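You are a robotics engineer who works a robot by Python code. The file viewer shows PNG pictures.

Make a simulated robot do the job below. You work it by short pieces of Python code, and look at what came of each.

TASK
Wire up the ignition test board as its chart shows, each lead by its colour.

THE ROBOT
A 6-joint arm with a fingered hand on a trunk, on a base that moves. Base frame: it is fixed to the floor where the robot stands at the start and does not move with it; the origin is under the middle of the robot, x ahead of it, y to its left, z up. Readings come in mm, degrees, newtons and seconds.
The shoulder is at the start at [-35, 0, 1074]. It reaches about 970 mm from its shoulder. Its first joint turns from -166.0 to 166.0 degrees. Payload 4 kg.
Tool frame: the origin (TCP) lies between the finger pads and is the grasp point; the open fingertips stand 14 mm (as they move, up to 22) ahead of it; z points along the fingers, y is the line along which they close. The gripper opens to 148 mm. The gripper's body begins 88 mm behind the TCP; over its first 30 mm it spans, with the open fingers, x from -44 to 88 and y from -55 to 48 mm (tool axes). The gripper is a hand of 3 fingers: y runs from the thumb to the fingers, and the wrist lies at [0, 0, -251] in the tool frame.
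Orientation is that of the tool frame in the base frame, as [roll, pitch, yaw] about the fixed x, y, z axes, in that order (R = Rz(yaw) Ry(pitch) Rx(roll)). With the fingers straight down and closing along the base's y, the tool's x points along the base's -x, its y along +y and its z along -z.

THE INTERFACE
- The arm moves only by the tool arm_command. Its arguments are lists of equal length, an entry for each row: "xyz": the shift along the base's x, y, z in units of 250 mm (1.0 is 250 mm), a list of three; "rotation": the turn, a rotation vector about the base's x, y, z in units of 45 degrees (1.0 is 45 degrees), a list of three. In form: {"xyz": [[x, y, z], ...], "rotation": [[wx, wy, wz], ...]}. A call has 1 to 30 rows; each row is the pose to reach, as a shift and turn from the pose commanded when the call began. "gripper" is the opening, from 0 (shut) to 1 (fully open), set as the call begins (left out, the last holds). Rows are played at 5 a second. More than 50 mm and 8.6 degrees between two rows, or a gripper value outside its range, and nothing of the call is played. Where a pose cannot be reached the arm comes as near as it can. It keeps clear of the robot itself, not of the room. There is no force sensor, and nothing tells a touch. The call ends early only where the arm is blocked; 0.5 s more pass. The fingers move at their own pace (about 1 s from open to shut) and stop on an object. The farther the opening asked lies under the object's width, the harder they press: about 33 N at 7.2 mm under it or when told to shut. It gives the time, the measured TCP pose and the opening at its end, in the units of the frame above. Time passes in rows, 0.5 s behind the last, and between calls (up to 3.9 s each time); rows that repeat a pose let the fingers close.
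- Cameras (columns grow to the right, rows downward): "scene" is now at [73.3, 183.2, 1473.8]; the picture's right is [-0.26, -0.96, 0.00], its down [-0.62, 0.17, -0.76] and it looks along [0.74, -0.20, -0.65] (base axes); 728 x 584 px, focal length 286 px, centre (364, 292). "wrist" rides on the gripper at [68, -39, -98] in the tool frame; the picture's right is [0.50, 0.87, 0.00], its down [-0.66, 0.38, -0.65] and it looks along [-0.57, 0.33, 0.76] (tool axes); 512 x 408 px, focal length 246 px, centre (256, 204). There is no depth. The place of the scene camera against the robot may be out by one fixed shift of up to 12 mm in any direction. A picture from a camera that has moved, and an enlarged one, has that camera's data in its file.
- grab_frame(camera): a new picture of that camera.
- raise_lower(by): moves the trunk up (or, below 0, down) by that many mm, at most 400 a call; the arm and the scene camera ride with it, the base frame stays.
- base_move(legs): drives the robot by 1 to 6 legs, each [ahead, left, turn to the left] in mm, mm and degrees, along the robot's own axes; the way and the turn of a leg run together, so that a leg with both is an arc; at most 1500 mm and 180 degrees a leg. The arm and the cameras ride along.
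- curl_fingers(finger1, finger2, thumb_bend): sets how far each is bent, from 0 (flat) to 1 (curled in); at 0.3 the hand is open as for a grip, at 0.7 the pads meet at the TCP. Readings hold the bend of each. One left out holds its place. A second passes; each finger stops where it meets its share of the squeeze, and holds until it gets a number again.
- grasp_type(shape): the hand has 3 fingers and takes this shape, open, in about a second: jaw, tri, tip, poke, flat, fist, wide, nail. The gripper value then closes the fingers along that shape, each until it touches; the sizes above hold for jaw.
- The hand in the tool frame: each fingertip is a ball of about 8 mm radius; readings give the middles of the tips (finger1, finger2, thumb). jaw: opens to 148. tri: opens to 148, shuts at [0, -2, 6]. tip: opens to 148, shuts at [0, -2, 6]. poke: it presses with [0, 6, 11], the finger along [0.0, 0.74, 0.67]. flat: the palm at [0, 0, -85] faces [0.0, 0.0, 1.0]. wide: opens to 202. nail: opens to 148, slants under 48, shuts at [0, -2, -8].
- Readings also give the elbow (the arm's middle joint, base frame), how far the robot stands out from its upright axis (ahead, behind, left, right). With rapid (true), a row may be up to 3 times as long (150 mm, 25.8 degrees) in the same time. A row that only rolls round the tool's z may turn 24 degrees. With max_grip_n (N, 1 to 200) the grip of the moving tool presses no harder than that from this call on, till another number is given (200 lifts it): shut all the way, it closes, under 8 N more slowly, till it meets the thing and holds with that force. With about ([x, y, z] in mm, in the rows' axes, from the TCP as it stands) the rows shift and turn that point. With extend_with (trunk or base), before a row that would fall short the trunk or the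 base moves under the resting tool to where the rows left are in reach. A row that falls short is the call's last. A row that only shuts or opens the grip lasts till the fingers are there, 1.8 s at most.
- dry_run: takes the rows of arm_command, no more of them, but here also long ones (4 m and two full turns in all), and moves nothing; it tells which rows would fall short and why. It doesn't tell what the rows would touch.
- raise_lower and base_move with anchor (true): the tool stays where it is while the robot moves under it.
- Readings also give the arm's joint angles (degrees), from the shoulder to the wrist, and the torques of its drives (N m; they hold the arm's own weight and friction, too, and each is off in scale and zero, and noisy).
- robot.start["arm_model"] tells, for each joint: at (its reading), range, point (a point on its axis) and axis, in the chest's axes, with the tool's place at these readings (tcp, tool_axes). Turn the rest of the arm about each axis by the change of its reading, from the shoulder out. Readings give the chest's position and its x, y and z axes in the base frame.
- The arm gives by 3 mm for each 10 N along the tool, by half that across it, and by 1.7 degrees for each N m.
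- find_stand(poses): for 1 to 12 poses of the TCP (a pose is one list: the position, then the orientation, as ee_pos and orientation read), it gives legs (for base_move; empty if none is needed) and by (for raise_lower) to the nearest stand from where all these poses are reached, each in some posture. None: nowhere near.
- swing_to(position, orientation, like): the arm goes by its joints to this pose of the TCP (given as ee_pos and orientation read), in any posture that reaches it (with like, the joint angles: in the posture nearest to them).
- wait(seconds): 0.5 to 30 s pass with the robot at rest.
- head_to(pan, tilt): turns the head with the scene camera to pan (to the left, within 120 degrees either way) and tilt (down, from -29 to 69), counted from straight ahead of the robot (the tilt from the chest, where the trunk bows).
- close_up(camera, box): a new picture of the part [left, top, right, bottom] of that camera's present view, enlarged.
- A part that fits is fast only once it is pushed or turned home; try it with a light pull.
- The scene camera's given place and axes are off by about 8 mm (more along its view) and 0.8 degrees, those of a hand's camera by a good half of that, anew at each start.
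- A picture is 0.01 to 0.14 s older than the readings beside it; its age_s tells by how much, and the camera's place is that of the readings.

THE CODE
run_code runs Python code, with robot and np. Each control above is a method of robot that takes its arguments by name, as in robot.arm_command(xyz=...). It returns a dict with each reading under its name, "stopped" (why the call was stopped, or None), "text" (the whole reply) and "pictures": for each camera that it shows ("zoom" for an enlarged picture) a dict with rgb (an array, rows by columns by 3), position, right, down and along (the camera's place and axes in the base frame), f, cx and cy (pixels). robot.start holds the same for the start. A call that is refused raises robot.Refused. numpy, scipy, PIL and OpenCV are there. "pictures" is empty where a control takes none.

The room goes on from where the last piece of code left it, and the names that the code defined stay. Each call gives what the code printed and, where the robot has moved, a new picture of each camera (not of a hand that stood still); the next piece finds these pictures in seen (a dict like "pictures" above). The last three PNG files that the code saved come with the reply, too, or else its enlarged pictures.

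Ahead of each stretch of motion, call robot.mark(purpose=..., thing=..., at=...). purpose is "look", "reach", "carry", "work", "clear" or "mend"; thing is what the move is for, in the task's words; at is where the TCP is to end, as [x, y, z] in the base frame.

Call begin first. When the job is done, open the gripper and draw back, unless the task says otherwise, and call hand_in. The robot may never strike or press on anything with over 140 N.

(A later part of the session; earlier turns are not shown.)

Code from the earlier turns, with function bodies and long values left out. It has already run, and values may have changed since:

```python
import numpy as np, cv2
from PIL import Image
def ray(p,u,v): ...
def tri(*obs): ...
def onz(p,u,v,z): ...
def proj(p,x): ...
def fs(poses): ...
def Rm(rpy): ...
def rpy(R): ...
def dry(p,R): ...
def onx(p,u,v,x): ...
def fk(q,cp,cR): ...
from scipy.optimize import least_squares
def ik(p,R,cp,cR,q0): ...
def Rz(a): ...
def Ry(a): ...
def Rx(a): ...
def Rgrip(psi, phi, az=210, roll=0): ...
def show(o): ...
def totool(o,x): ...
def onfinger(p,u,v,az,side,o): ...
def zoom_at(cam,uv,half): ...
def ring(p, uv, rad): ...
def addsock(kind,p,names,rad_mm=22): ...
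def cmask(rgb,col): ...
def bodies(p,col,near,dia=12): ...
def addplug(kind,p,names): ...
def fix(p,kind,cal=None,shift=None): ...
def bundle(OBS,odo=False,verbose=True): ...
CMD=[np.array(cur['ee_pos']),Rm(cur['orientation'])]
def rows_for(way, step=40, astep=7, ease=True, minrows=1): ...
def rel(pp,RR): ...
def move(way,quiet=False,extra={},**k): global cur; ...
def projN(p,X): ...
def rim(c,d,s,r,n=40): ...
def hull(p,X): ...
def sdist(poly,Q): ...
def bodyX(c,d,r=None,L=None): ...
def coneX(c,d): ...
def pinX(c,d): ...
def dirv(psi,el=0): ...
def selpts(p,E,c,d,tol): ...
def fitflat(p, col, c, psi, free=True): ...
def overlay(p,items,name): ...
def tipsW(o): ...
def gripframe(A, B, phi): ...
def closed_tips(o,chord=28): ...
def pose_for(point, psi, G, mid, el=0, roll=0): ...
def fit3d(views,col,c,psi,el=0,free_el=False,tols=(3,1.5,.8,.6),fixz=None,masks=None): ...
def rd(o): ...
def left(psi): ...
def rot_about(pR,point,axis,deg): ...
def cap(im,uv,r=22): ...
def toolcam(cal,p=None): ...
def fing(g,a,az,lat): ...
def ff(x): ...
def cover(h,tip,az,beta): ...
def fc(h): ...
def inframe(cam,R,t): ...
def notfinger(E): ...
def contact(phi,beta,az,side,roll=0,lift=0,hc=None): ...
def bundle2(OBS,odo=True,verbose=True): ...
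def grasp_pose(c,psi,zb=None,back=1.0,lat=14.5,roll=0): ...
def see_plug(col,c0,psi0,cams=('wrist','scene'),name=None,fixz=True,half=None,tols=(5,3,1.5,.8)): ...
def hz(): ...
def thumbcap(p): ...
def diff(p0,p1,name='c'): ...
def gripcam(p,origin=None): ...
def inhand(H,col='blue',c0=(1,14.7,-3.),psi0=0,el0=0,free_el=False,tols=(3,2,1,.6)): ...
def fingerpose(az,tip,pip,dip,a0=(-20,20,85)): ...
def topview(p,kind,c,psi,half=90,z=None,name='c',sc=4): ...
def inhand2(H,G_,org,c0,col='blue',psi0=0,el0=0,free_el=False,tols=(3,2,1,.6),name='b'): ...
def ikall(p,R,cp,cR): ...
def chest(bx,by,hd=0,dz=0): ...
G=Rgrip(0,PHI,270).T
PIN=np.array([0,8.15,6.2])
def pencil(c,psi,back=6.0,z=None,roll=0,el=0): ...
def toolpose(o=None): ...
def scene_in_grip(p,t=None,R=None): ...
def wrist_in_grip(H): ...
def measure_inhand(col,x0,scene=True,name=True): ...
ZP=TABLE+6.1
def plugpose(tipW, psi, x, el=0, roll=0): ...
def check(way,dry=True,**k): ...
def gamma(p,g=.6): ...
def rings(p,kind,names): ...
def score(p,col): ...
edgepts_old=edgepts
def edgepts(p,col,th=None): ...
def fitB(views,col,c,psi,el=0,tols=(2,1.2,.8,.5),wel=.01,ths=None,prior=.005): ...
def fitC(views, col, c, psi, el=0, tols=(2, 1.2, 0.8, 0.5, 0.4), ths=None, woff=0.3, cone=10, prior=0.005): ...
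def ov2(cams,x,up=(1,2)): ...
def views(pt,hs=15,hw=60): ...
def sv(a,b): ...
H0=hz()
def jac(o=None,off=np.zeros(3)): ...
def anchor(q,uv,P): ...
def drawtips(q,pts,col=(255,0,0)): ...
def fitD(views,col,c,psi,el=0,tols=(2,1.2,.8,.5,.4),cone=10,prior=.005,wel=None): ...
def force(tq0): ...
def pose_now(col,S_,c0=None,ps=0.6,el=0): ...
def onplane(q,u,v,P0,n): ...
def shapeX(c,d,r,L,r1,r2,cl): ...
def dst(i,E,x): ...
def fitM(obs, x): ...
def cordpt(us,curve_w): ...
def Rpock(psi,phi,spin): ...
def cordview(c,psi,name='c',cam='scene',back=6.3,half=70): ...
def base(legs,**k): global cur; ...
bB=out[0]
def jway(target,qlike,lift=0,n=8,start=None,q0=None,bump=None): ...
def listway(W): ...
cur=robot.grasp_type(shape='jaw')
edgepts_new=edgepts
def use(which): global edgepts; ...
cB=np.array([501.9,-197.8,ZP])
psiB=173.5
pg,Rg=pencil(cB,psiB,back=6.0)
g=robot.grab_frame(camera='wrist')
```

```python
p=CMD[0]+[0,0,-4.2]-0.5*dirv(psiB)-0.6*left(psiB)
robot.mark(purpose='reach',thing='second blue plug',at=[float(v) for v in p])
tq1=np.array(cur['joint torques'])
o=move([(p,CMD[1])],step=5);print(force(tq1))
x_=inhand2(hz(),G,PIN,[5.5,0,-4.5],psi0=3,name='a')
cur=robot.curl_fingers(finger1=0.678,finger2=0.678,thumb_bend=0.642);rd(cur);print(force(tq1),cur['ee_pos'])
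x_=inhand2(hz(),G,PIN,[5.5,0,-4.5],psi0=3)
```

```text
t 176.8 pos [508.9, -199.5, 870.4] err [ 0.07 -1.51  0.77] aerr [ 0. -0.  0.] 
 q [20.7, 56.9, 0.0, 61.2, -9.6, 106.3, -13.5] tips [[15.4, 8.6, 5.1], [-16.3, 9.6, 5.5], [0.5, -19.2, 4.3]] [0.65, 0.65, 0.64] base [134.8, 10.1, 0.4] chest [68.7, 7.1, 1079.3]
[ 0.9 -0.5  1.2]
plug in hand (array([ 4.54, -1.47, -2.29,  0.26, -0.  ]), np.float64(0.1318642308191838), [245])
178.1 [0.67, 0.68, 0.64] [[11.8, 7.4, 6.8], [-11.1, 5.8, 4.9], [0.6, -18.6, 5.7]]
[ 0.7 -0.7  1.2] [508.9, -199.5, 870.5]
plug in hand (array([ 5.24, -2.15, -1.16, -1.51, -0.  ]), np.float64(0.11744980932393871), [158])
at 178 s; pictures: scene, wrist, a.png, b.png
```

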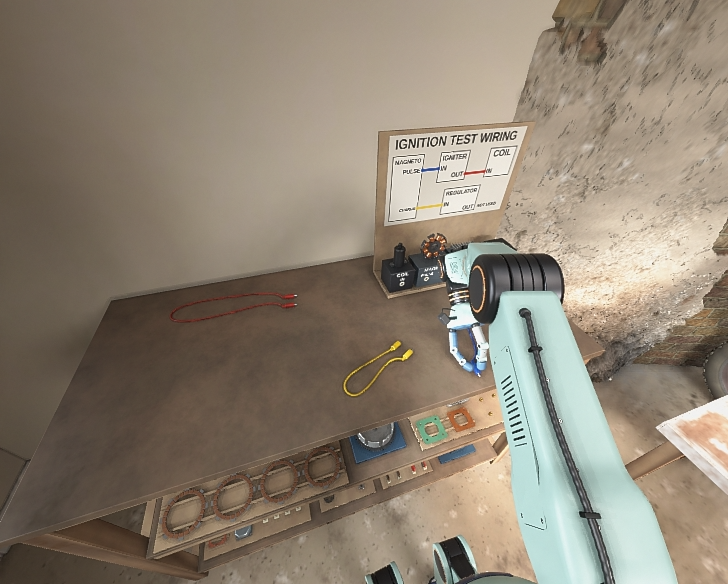

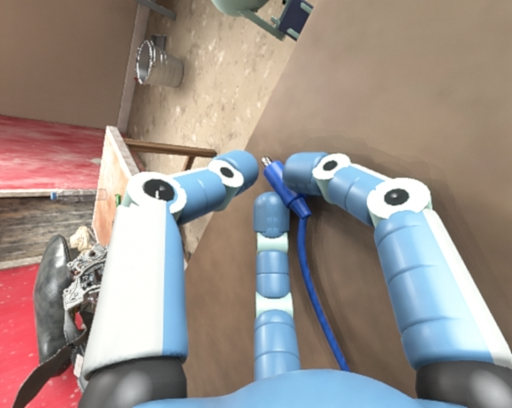

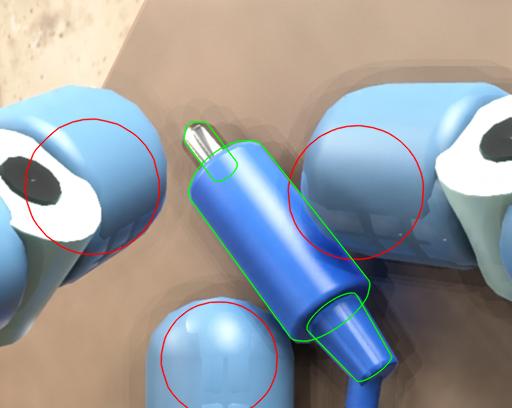

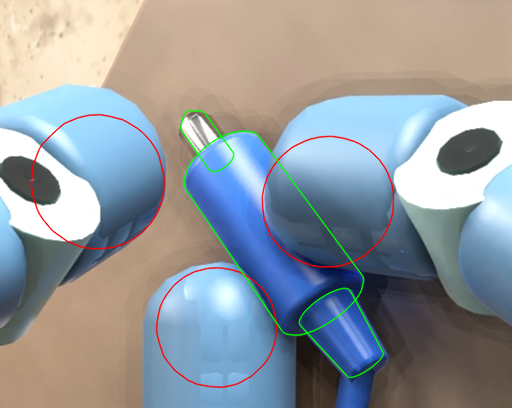

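```python
Ha=hz();p=CMD[0]+[0,0,22]
robot.mark(purpose='carry',thing='second blue plug to MAGNETO PULSE',at=[float(v) for v in p])
o=move([(p,CMD[1])],step=8)
Hb=hz();diff(Ha,Hb);x_=inhand2(Hb,G,PIN,x_[:3],psi0=x_[3],free_el=True)
```

```text
t 179.2 pos [509.0, -199.1, 890.4] err [ 0.17 -1.11 -1.23] aerr [-0.11 -0.09 -0.1 ] 
 q [20.8, 54.8, 0.0, 61.6, -9.8, 107.9, -13.9] tips [[11.8, 8.2, 6.1], [-11.1, 6.6, 5.6], [0.6, -18.6, 5.7]] [0.66, 0.68, 0.64] base [134.8, 10.1, 0.4] chest [68.7, 7.1, 1079.3]
plug in hand (array([ 7.19,  1.15, -7.47, -9.74, 10.3 ]), np.float64(0.1831697158752666), [149])
at 179 s; pictures: scene, wrist, c.png, b.png
```

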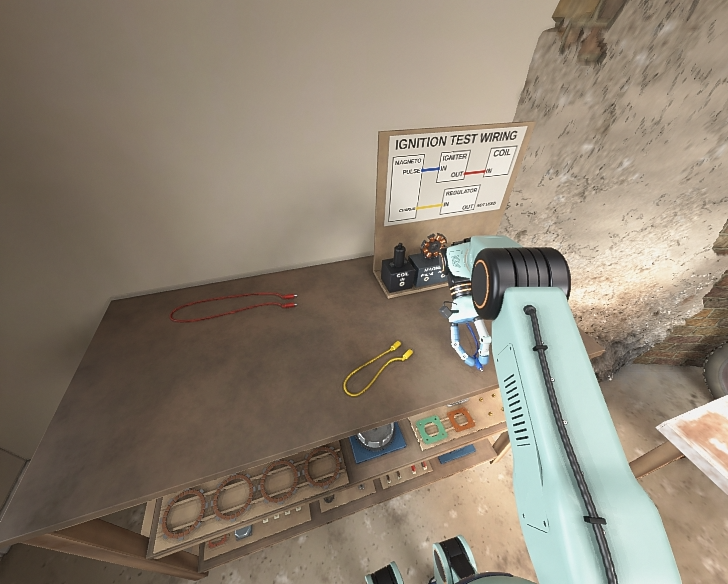

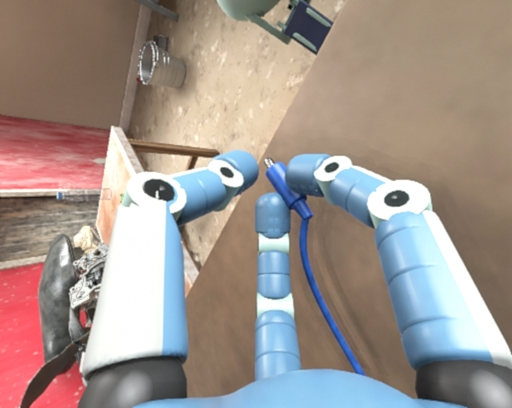

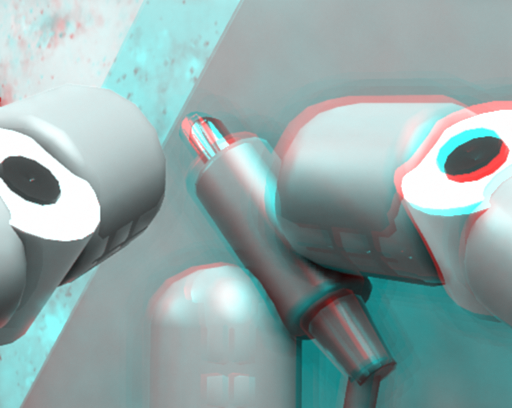

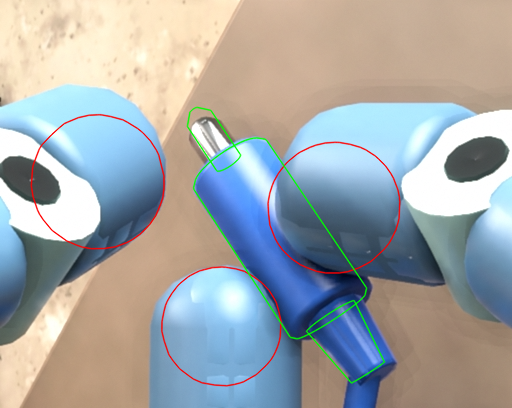

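```python
Hc=hz();diff(Hb,Hc)
def fit_hand(col,x0_,H=None,lat=0.4,name='b'):
    q=wrist_in_grip(H or hz());E=edgepts(q,col);x=np.array(x0_,float)
    E=E[np.linalg.norm(E-proj(q,x[:3]),axis=1)<32*q['f']/((x[:3]-q['position'])@q['along'])]
    def dist(E,x):
        d=dirv(x[3],x[4]);sc=q['f']/((x[:3]-q['position'])@q['along'])
        b,c=shapeX(x[:3],d,6.2,26.1,3.7,2.7,10.2)
        return np.minimum(sdist(hull(q,b),E),sdist(hull(q,c),E))/sc
    for tol in (2.5,1.5,1,.6,.4):
        Q=E[np.abs(dist(E,x))<tol]
        s=least_squares(lambda x:np.r_[dist(Q,x),np.repeat((x[1]-lat)*.3,30),np.repeat(x[3]*.02,30)],x,loss='soft_l1',f_scale=.2,x_scale=[1,1,1,2,2]);x=s.x
    q=dict(q);q['rgb']=q['rgb'].copy();overlay(q,[(x[:3],dirv(x[3],x[4]))],name);print('in hand',x,round(float(np.sqrt(np.mean(s.fun**2))),2),len(Q));return x
xh=fit_hand('blue',[6.5,0.4,-4,0,0],Hc)
t,R_=toolpose();cw=t+R_@(PIN+G@xh[:3]);qs,qw=views(cw,hs=20,hw=60);Image.fromarray(qs['rgb']).save('a.png')
print([ (G.T@(np.array(v)-PIN)).round(1) for v in cur['fingertips']])
```

```text
in hand [ 7.17  0.16 -6.48 -2.81  2.83] 0.21 228
[array([ -0.1, -11.8,   0. ]), array([ 0.4, 11.1,  1.6]), array([14.9, -0.6, 22.2])]
at 179 s; pictures: c.png, b.png, a.png
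```

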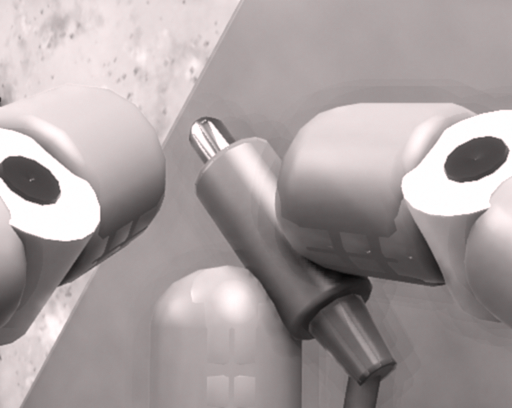

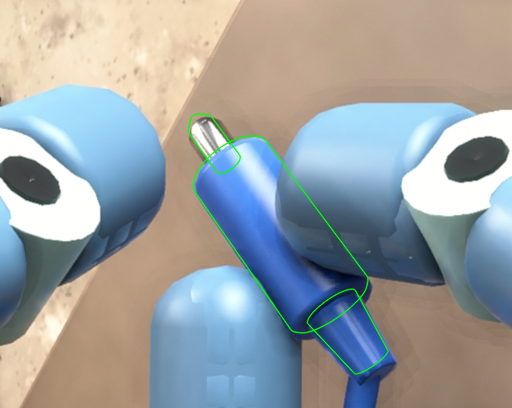

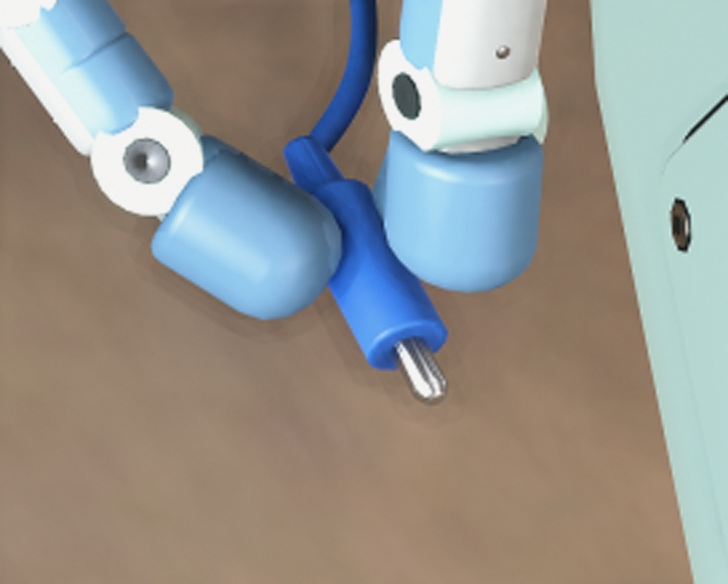

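```python
use('new')
print(edgepts(qs,'blue').shape)
r=fitM([(qs,13,407,343),(qs,22.2,431,397),(qs,-23.2,300,147),(fix(Hc,'wrist'),22.2,201,120),(fix(Hc,'wrist'),-23.2,377,372),(fix(Hc,'wrist'),13,233,167)],np.r_[cw,173,0]);print(r)
xx=r[0];print(G.T@(R_.T@(xx[:3]-t)-PIN), G.T@R_.T@dirv(xx[3],xx[4]))
a=dict(qs);a['rgb']=qs['rgb'].copy();drawtips(a,tipsW(cur));overlay(a,[(xx[:3],dirv(xx[3],xx[4]))],'a')
b=fix(Hc,'wrist');b['rgb']=b['rgb'].copy();drawtips(b,tipsW(cur));overlay(b,[(xx[:3],dirv(xx[3],xx[4]))],'b')
b=dict(H0);Image.fromarray(gamma(H0)).save('c.png')
```

```text
(945, 2)
(array([ 502.98, -198.06,  876.08,  171.45,    0.68]), array([-1.2,  0.7, -0.6,  0.5, -0.9,  0.4, -1. ,  0.6, -0.7,  0.8, -0.9,
        0.5]))
[ 5.72 -0.36 -4.08] [ 1.   -0.03  0.01]
at 179 s; pictures: a.png, b.png, c.png
```

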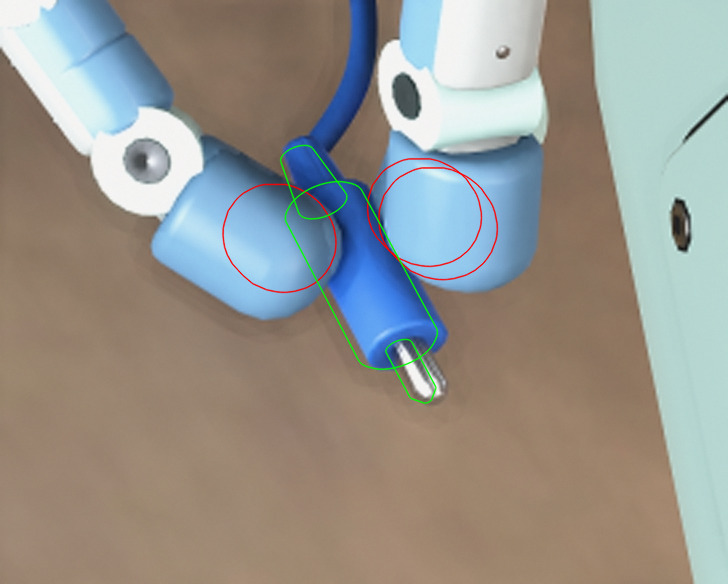

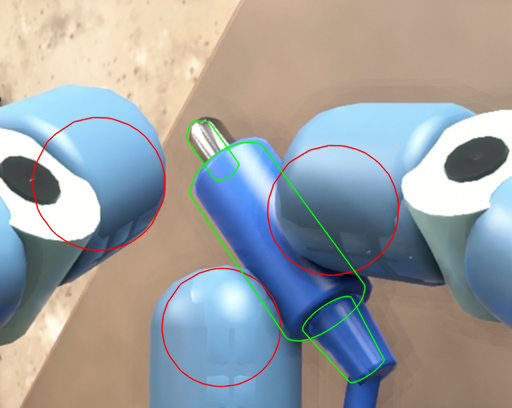

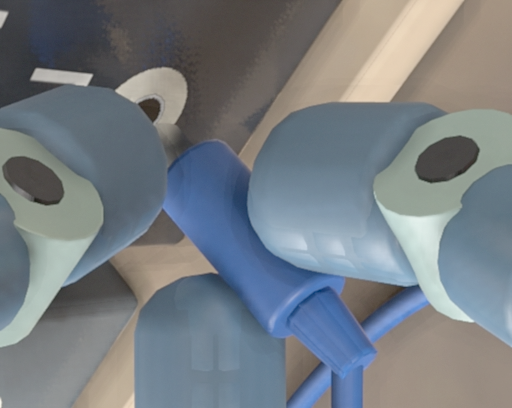

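```python
cur=robot.curl_fingers(finger1=0.68,finger2=0.68);rd(cur)
Hd=hz();diff(Hc,Hd);use('old');xh=fit_hand('blue',[6.5,0.4,-3,0,0],Hd)
```

```text
180.2 [0.7, 0.69, 0.64] [[8.1, 4.5, 5.0], [-9.8, 5.5, 5.5], [0.6, -18.6, 5.7]]
in hand [ 4.56  0.4  -3.22 -1.63 14.03] 0.11 40
at 180 s; pictures: scene, wrist, c.png, b.png
```

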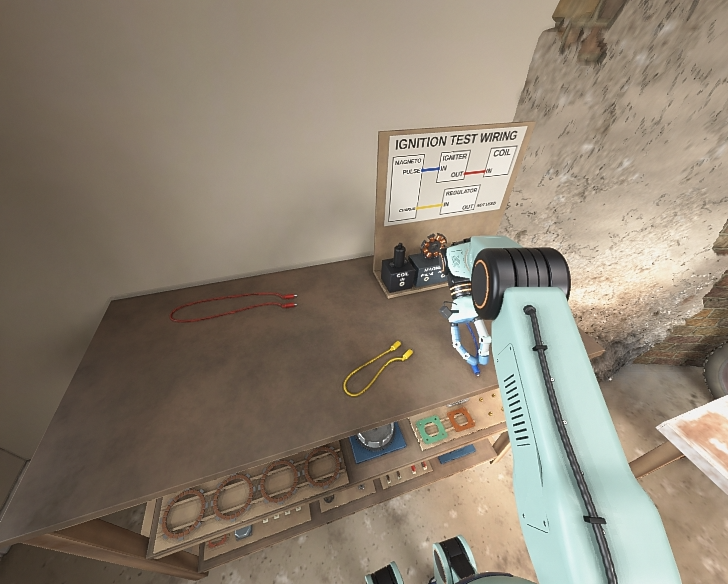

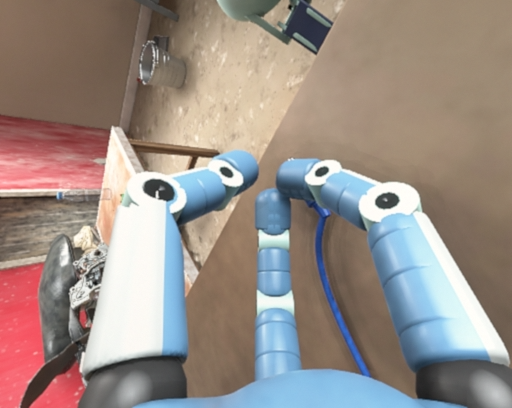

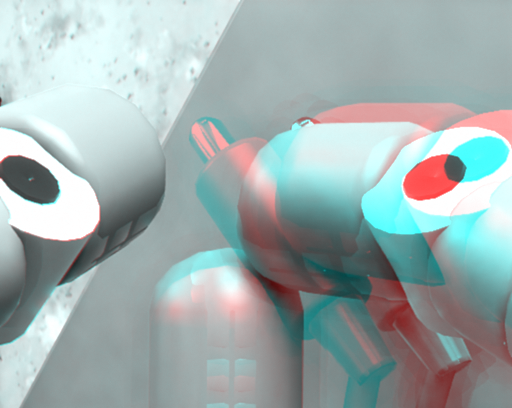

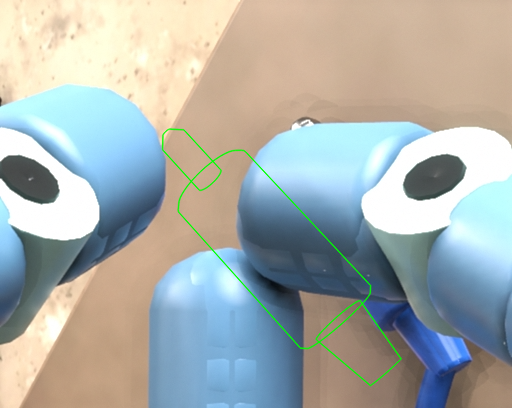

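```python
robot.mark(purpose='mend',thing='second blue plug: pinch it again',at=[509.,-198.,868.])
cur=robot.curl_fingers(finger1=0.635,finger2=0.635);rd(cur)
out=see_plug('blue',bB[:3],bB[3]);print(np.array(cur['ee_pos'])-CMD[0])
cordview(out[0][:3],out[0][3],cam='wrist')
```

```text
181.1 [0.64, 0.63, 0.64] [[17.1, 10.0, 4.9], [-18.8, 10.1, 6.1], [0.6, -18.6, 5.7]]
wrist [ 503.67 -196.25  855.7  -193.3    -0.  ] 0.16 [169]
scene [ 502.37 -198.45  855.7  -192.99   -0.  ] 0.14 [126]
[ 0.07 -1.01 -1.53]
at 181 s; pictures: scene, wrist, b.png, a.png, c.png
```

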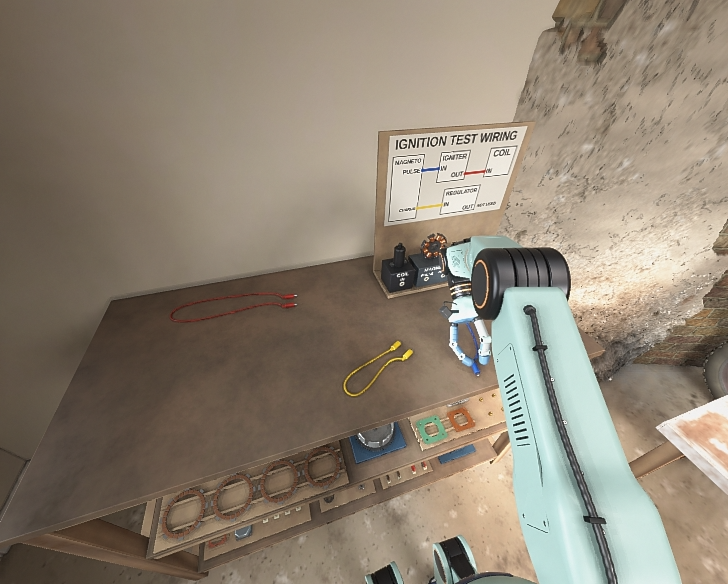

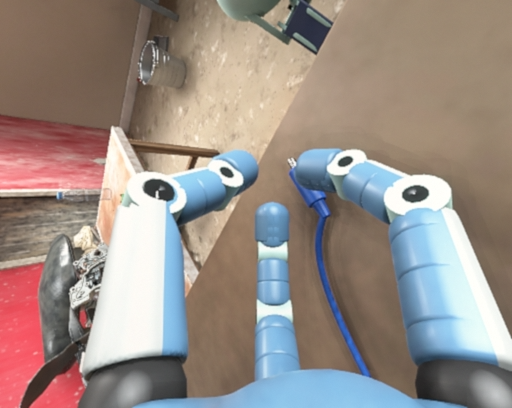

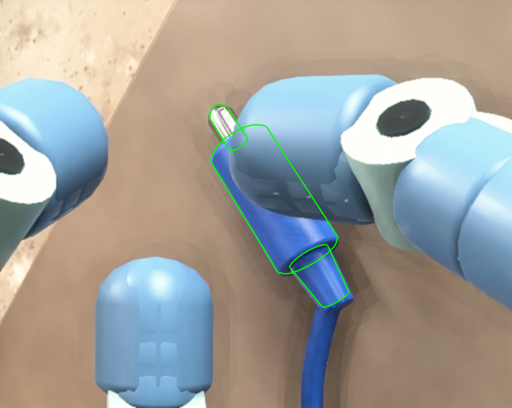

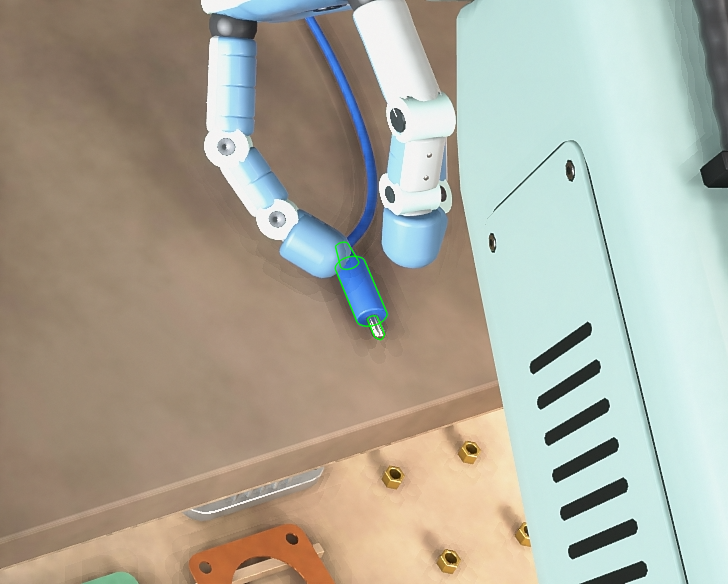

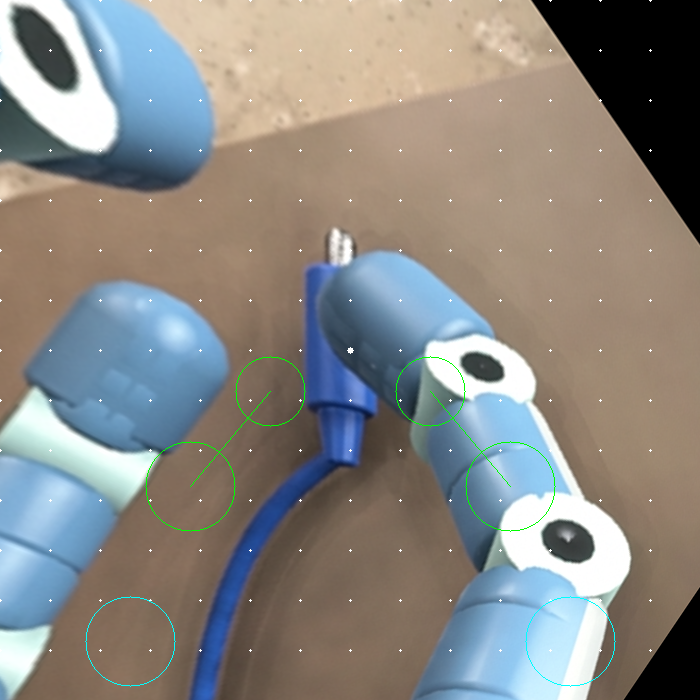

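```python
psiB=167;cB=np.array([503.3,-196.5,ZP]);pg,Rg=pencil(cB,psiB,back=5.5);print(pg)
p=pg+[0,0,-0.6]
robot.mark(purpose='mend',thing='second blue plug: pinch it again',at=[float(v) for v in p])
o=move([(p+[0,0,10],Rg),(p,Rg)],step=8)
x_=inhand2(hz(),G,PIN,[5.5,0,-4.5],psi0=0,name='a');Ha=hz()
cur=robot.curl_fingers(finger1=0.678,finger2=0.678);rd(cur);print(cur['ee_pos'])
Hb=hz();x_=inhand2(Hb,G,PIN,[5.5,0,-4.5],psi0=0);diff(Ha,Hb)
```

```text
[ 509.05 -197.83  867.83]
t 182.6 pos [509.0, -200.1, 868.5] err [-0.05 -2.27  1.27] aerr [-0.07  0.12 -0.  ] 
 q [22.6, 58.2, 0.0, 58.8, -5.7, 108.4, -10.0] tips [[18.4, 7.8, 5.7], [-17.4, 8.6, 6.6], [0.6, -18.6, 5.7]] [0.64, 0.64, 0.64] base [134.9, 10.1, 0.4] chest [68.6, 7.2, 1079.3]
plug in hand (array([ 5.02, -1.1 , -1.46, -1.01, -0.  ]), np.float64(0.14259524127495615), [283])
183.9 [0.67, 0.66, 0.64] [[10.5, 7.0, 5.5], [-14.7, 7.3, 5.6], [0.6, -18.6, 5.7]]
[509.1, -198.7, 868.0]
plug in hand (array([ 5.48,  0.28, -1.06, -3.99, -0.  ]), np.float64(0.17117115444453077), [235])
at 184 s; pictures: scene, wrist, a.png, b.png, c.png
```

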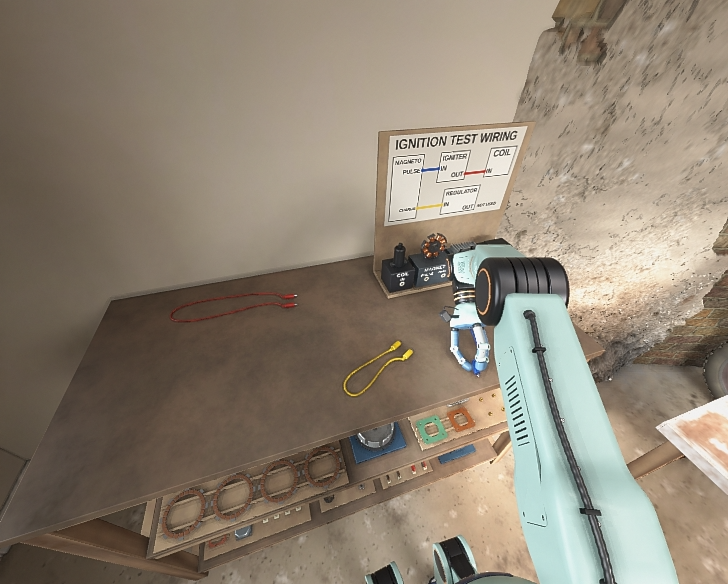

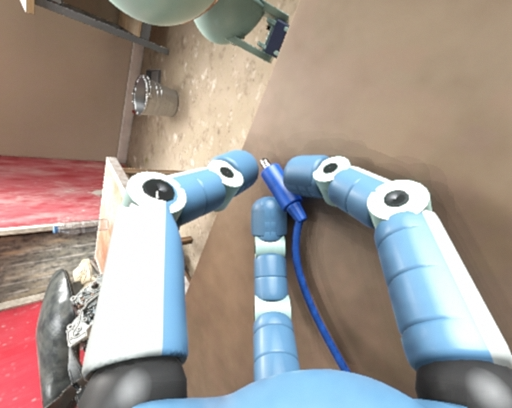

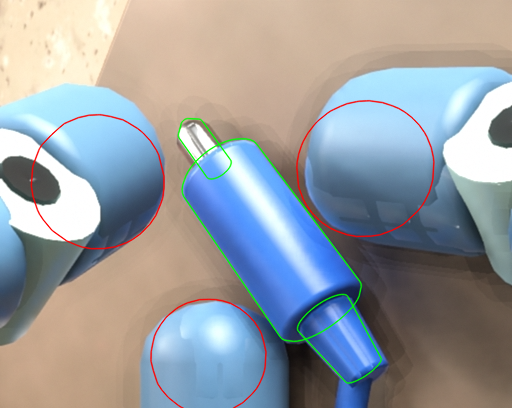

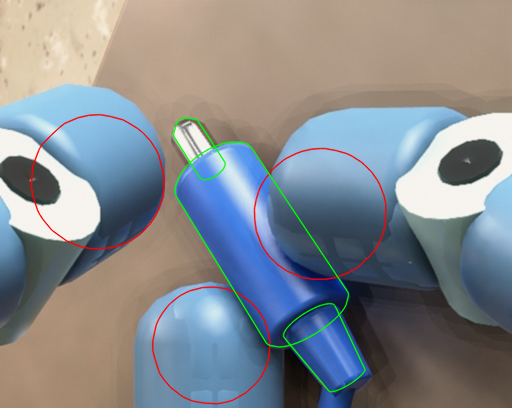

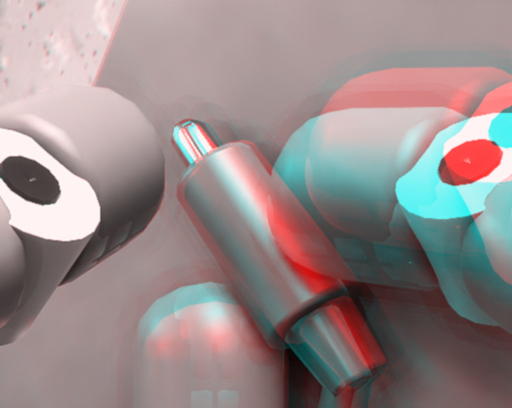

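```python
o=move([(CMD[0]+[0,0,2.5],CMD[1])],step=5)
cur=robot.curl_fingers(finger1=0.678,finger2=0.678);rd(cur);print(cur['ee_pos'])
Hc=hz();diff(Hb,Hc);xh=fit_hand('blue',[6.5,1,-1,0,0],Hc,lat=-(cur['fingertips'][0][0]+cur['fingertips'][1][0])/2*.5+.3)
```

```text
t 184.6 pos [508.9, -199.6, 870.2] err [-0.15 -1.77  0.47] aerr [-0.07  0.12 -0.  ] 
 q [22.6, 58.0, 0.0, 59.1, -5.7, 108.3, -10.0] tips [[12.9, 8.9, 6.5], [-10.6, 7.8, 6.9], [0.6, -18.6, 5.7]] [0.66, 0.67, 0.64] base [134.8, 10.1, 0.4] chest [68.6, 7.0, 1079.3]
185.9 [0.65, 0.69, 0.64] [[14.3, 8.6, 6.3], [-10.0, 4.4, 4.9], [0.6, -18.6, 5.7]]
[508.9, -199.5, 870.0]
in hand [  7.36  -0.62  -6.6  -11.72  14.53] 0.16 219
at 186 s; pictures: scene, wrist, c.png, b.png
```

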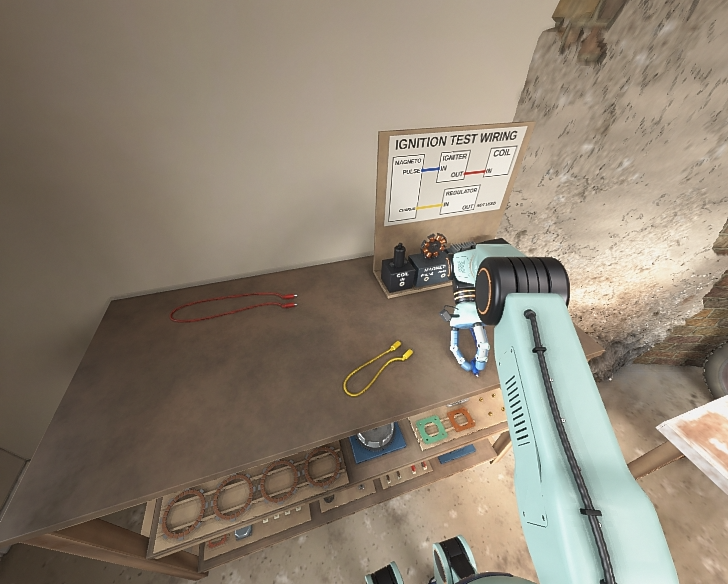

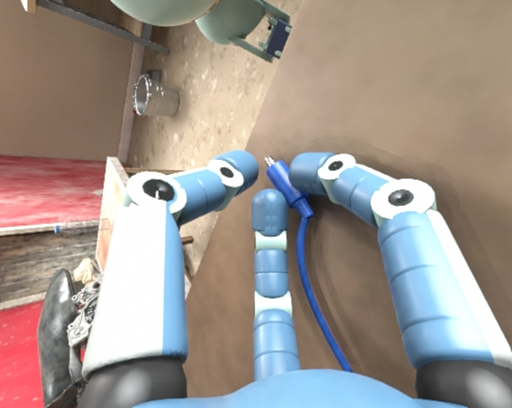

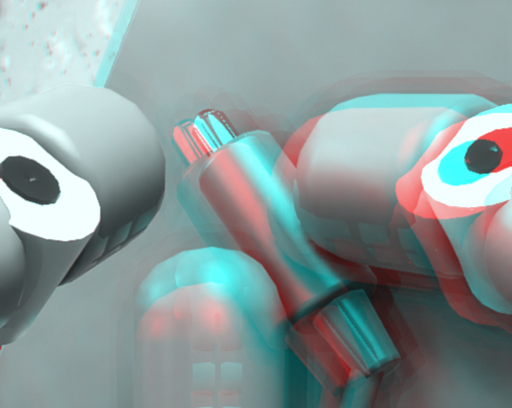

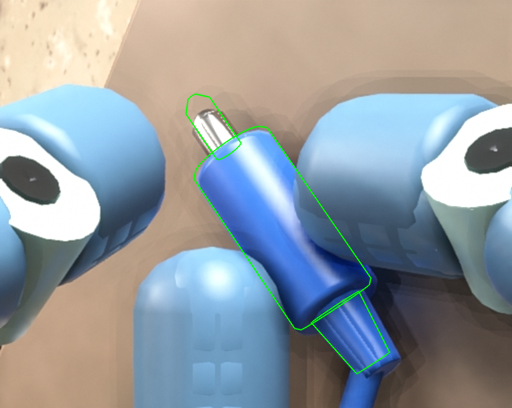

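```python
cur=robot.curl_fingers(finger1=0.645,finger2=0.645);rd(cur)
x_=inhand2(hz(),G,PIN,[6,-1,-4.5],psi0=-3,name='a')
def onbench(x_):
    q=wrist_in_grip(hz());t,R_=toolpose();zz=ZP-(t+R_@PIN)[2];d=x_[:3]-q['position'];return q['position']+d*(zz-q['position'][2])/d[2]
print(onbench(x_),cur['ee_pos'])
```

```text
188.5 [0.65, 0.65, 0.64] [[16.4, 8.0, 5.8], [-14.8, 9.3, 5.6], [0.6, -18.6, 5.7]]
plug in hand (array([ 5.31, -2.47, -2.35, -1.92, -0.  ]), np.float64(0.1346000939751624), [229])
[ 6.2  -1.56 -3.97] [509.2, -199.4, 869.9]
at 188 s; pictures: scene, wrist, a.png
```

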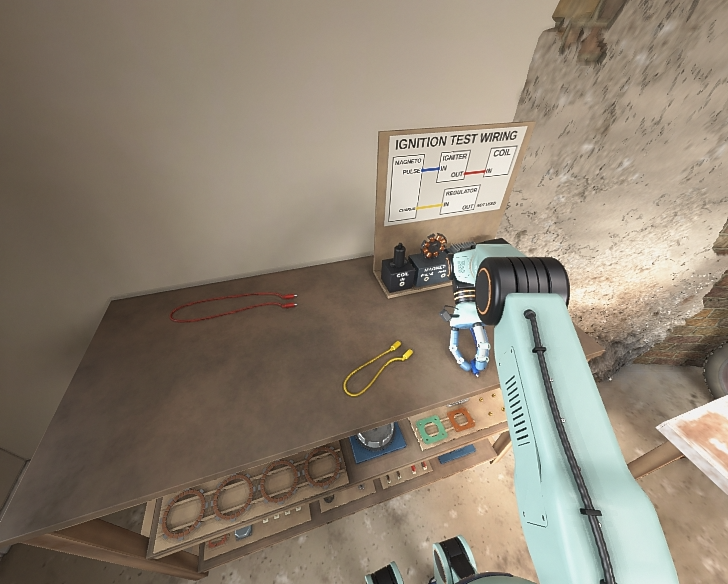

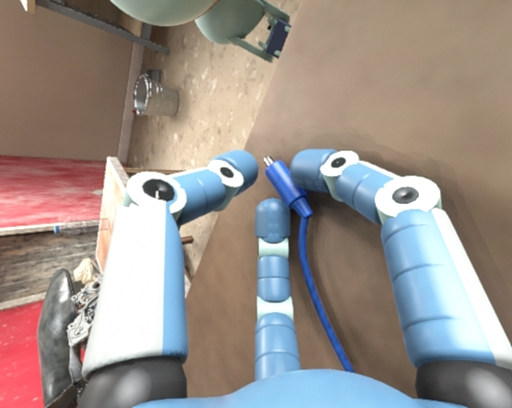

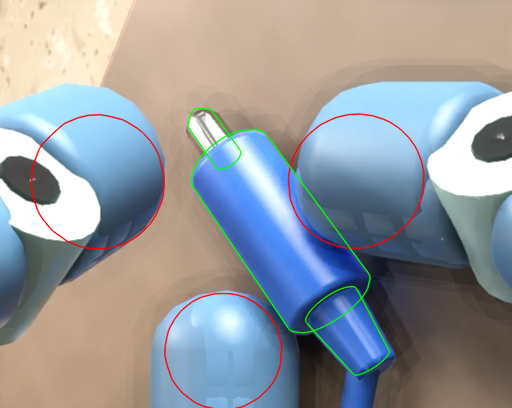

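```python
p=CMD[0]+[0,0,-2.6]-1.2*left(psiB)+0.8*dirv(psiB)
o=move([(p,CMD[1])],step=5,extra={'max_grip_n':200})
Ha=hz()
cur=robot.curl_fingers(finger1=0.676,finger2=0.676);rd(cur);print(cur['ee_pos'])
Hb=hz();x_=inhand2(Hb,G,PIN,[5.5,0,-2],psi0=0);diff(Ha,Hb)
```

```text
t 189.2 pos [507.4, -198.9, 869.0] err [-1.14 -2.42  1.87] aerr [-0.17  0.14 -0.  ] 
 q [22.5, 57.9, 0.0, 59.5, -5.7, 107.9, -9.9] tips [[16.4, 8.2, 4.9], [-14.7, 9.0, 4.7], [0.6, -18.6, 5.7]] [0.65, 0.65, 0.64] base [134.8, 10.1, 0.4] chest [68.4, 7.0, 1079.3]
190.3 [0.69, 0.65, 0.64] [[7.2, 5.3, 5.8], [-15.9, 5.6, 6.1], [0.6, -18.6, 5.7]]
[508.5, -198.2, 868.3]
plug in hand (array([ 3.95,  0.69,  1.57, -2.85, -0.  ]), np.float64(0.29337433981343386), [157])
at 190 s; pictures: scene, wrist, b.png, c.png
```

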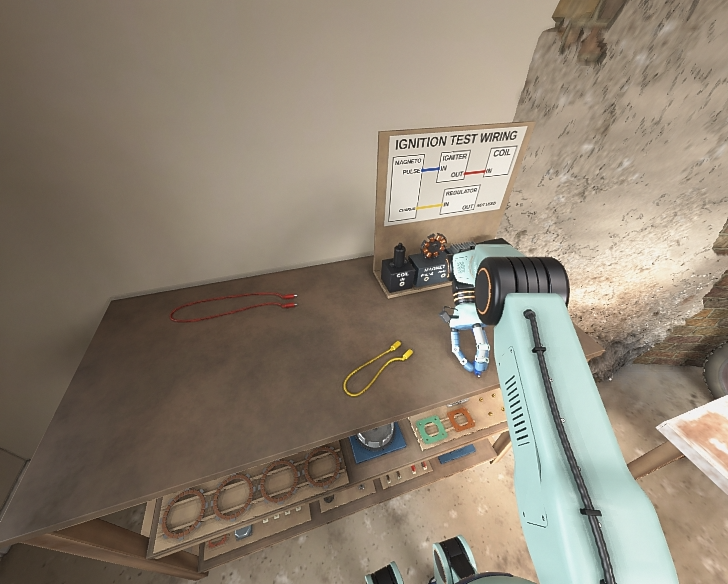

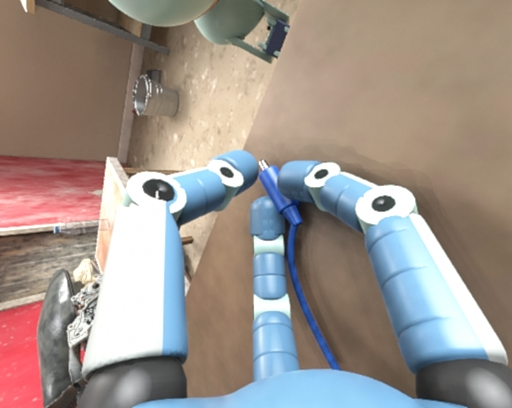

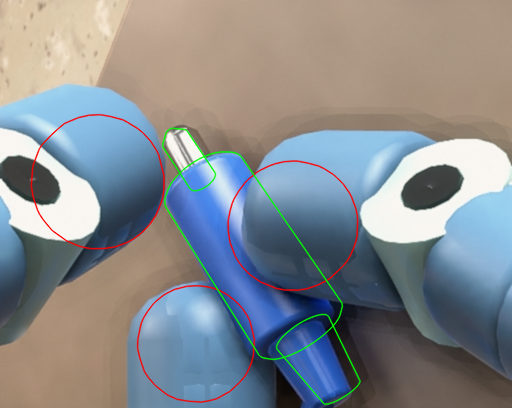

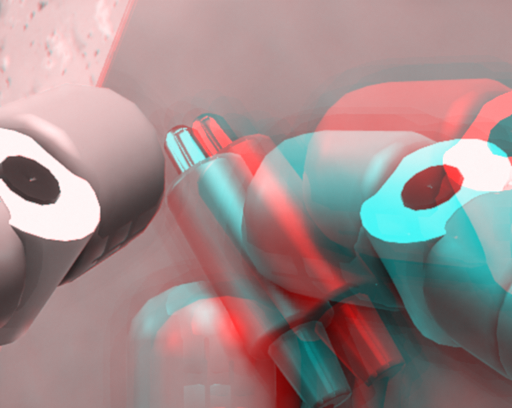

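```python
p=CMD[0]+[0,0,5]+2.5*left(psiB)
o=move([(p,CMD[1]),(p,CMD[1])],step=3,extra={'gripper':0.135})
cur=robot.wait(seconds=0.5);rd(cur);print(cur['finger_gap'],cur['ee_pos'],cur['shape'])
x_=inhand2(hz(),G,PIN,[6,1,-5],psi0=-3,name='a');print(onbench(x_))
```

```text
t 191.1 pos [507.5, -200.4, 872.4] err [-0.48 -1.49  0.27] aerr [-0.07  0.12 -0.  ] 
 q [22.7, 57.7, 0.0, 59.5, -5.8, 108.3, -10.1] tips [[9.9, 7.8, 6.2], [-18.5, 7.1, 6.9], [-1.1, -18.6, 5.8]] [0.68, 0.64, 0.64] base [134.8, 10.1, 0.4] chest [68.7, 7.0, 1079.3]
191.8 [0.65, 0.64, 0.64] [[15.2, 8.6, 5.9], [-16.7, 9.0, 6.1], [-1.1, -18.6, 5.8]]
20.1 [507.6, -200.4, 872.3] jaw
plug in hand (array([ 4.83,  1.08, -4.91, -4.51, -0.  ]), np.float64(0.11957225257386428), [257])
[ 5.61  1.93 -6.37]
at 192 s; pictures: scene, wrist, a.png
```

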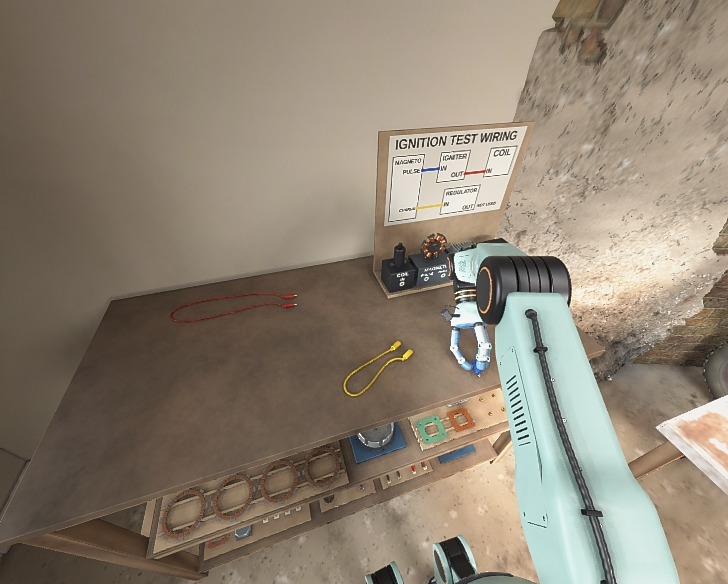

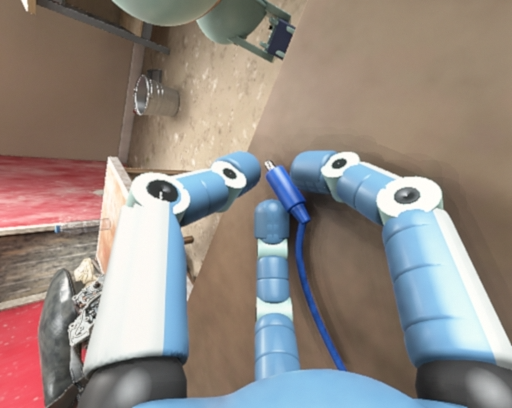

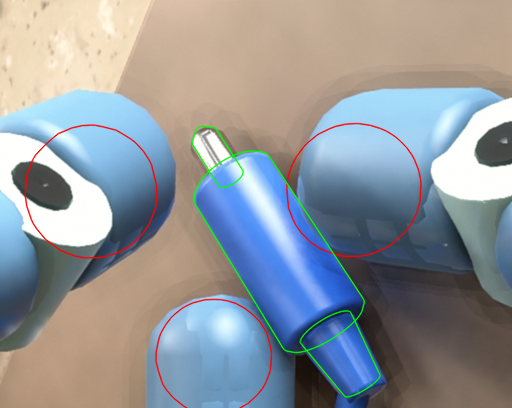

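```python
piv=CMD[0]+CMD[1]@PIN
p,R=rot_about((CMD[0],CMD[1]),piv,[0,0,1],-3.5);p=p+[0,0,-5]+1.6*left(psiB);psiB-=3.5
o=move([(p,R)],step=4)
Ha=hz()
def hold(n,**k):
    global cur
    cur=robot.arm_command(xyz=[[0,0,0]]*n,rotation=[[0,0,0]]*n,**k);print(cur['time'],cur['finger_gap'],cur['fingertips'],cur['ee_pos'],cur['stopped'])
hold(3,gripper=0.055)
Hb=hz();x_=inhand2(Hb,G,PIN,[5.5,0,-2],psi0=0);diff(Ha,Hb)
```

```text
t 192.4 pos [507.4, -202.1, 868.7] err [-0.21 -1.6   1.57] aerr [-0.04  0.22 -0.  ] 
 q [24.0, 58.6, 0.0, 58.3, -3.6, 108.9, -8.2] tips [[16.3, 7.1, 6.2], [-14.1, 6.6, 5.9], [-1.1, -18.6, 5.8]] [0.65, 0.65, 0.64] base [134.9, 10.2, 0.4] chest [68.7, 7.1, 1079.3]
193.9 12.9 [[8.5, 1.4, 2.7], [-8.9, -0.2, 2.8], [-0.9, -4.5, -0.1]] [507.7, -201.1, 868.1] None
plug in hand (array([  4.12,  -6.26,  -0.16, -27.52,   0.  ]), np.float64(0.3292771007095017), [28])
at 194 s; pictures: scene, wrist, b.png, c.png
```

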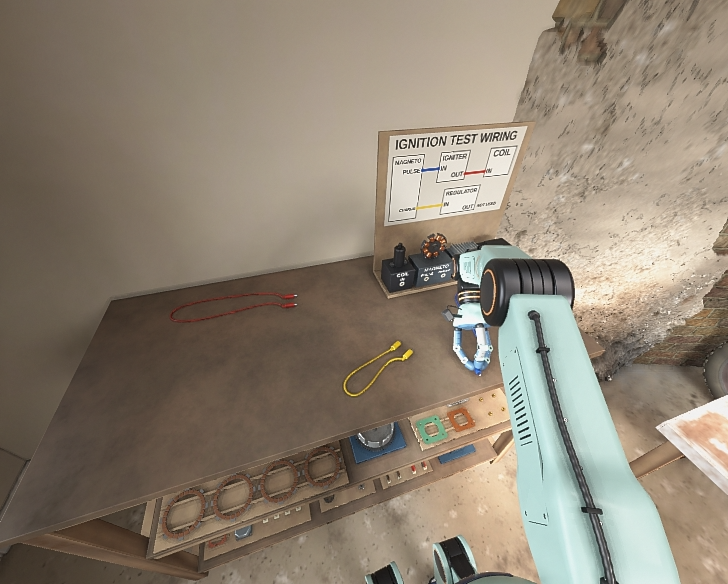

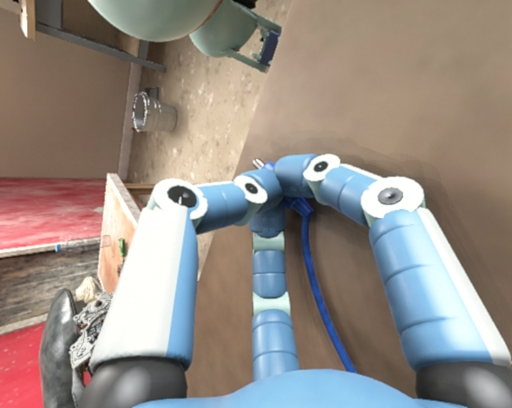

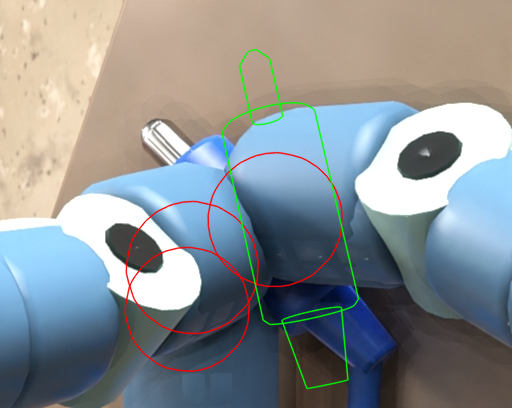

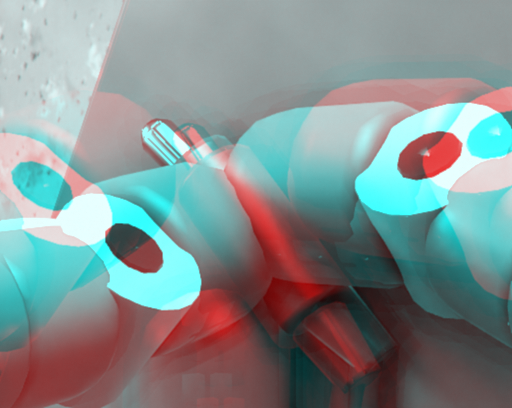

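```python
p=CMD[0]+[0,0,6]
o=move([(p,CMD[1])],step=3,minrows=6,ease=False,extra={'gripper':0.135,'max_grip_n':14})
rd(cur);x_=inhand2(hz(),G,PIN,[6,1,-6],psi0=8,name='a',tols=(4,3,2,1,.6));print(onbench(x_))
```

```text
t 196.0 pos [506.4, -202.5, 872.8] err [-1.21 -2.   -0.33] aerr [-0.04  0.22  0.1 ] 
 q [24.0, 58.1, 0.0, 58.6, -3.7, 109.1, -8.3] tips [[16.5, 8.9, 6.0], [-16.2, 8.7, 5.7], [0.6, -18.4, 5.5]] [0.65, 0.65, 0.65] base [134.8, 10.1, 0.4] chest [68.7, 7.1, 1079.3]
196.0 [0.65, 0.65, 0.65] [[16.5, 8.9, 6.0], [-16.2, 8.7, 5.7], [0.6, -18.4, 5.5]]
plug in hand (array([ 5.68, -0.94, -5.44,  1.98, -0.  ]), np.float64(0.10024712060739026), [238])
[ 6.45 -0.13 -6.87]
at 196 s; pictures: scene, wrist, a.png
```

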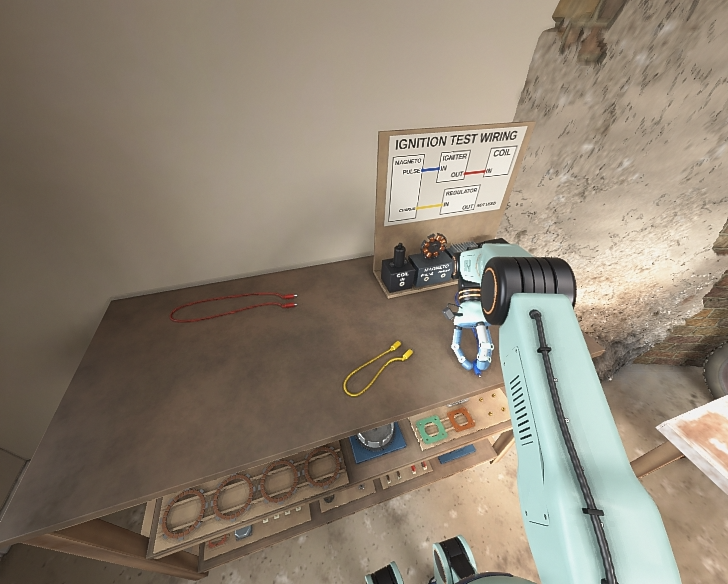

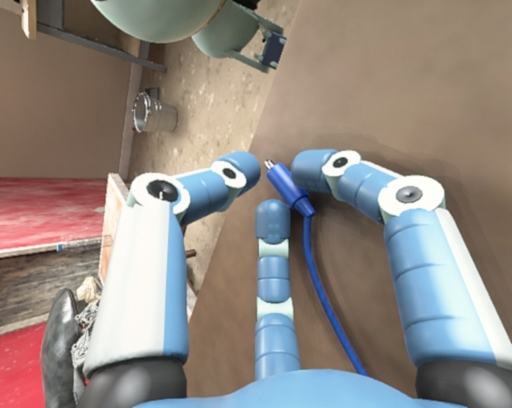

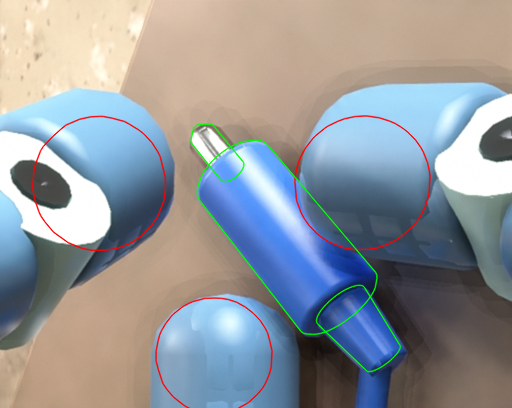

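```python
p=CMD[0]+[0,0,-6]+1.3*dirv(psiB)
o=move([(p,CMD[1])],step=4)
Ha=hz()
cur=robot.curl_fingers(finger1=0.678,finger2=0.678);rd(cur);print(cur['ee_pos'])
Hb=hz();x_=inhand2(Hb,G,PIN,[5.5,0,-2],psi0=0);diff(Ha,Hb);print(onbench(x_))
```

```text
t 196.8 pos [506.4, -202.3, 868.3] err [ 0.03 -2.17  1.17] aerr [-0.04  0.22  0.1 ] 
 q [24.0, 58.4, 0.0, 58.8, -3.7, 108.6, -8.2] tips [[15.7, 7.8, 4.4], [-15.8, 8.5, 5.3], [0.6, -18.4, 5.5]] [0.65, 0.65, 0.65] base [134.8, 10.1, 0.4] chest [68.6, 7.1, 1079.3]
197.7 [0.66, 0.66, 0.65] [[11.5, 5.4, 6.7], [-12.0, 5.9, 7.1], [0.6, -18.4, 5.5]]
[506.8, -202.2, 868.5]
plug in hand (array([ 6.39, -1.07, -1.46,  0.26, -0.  ]), np.float64(0.14791037295327586), [196])
[ 7.02 -0.42 -2.57]
at 198 s; pictures: scene, wrist, b.png, c.png
```

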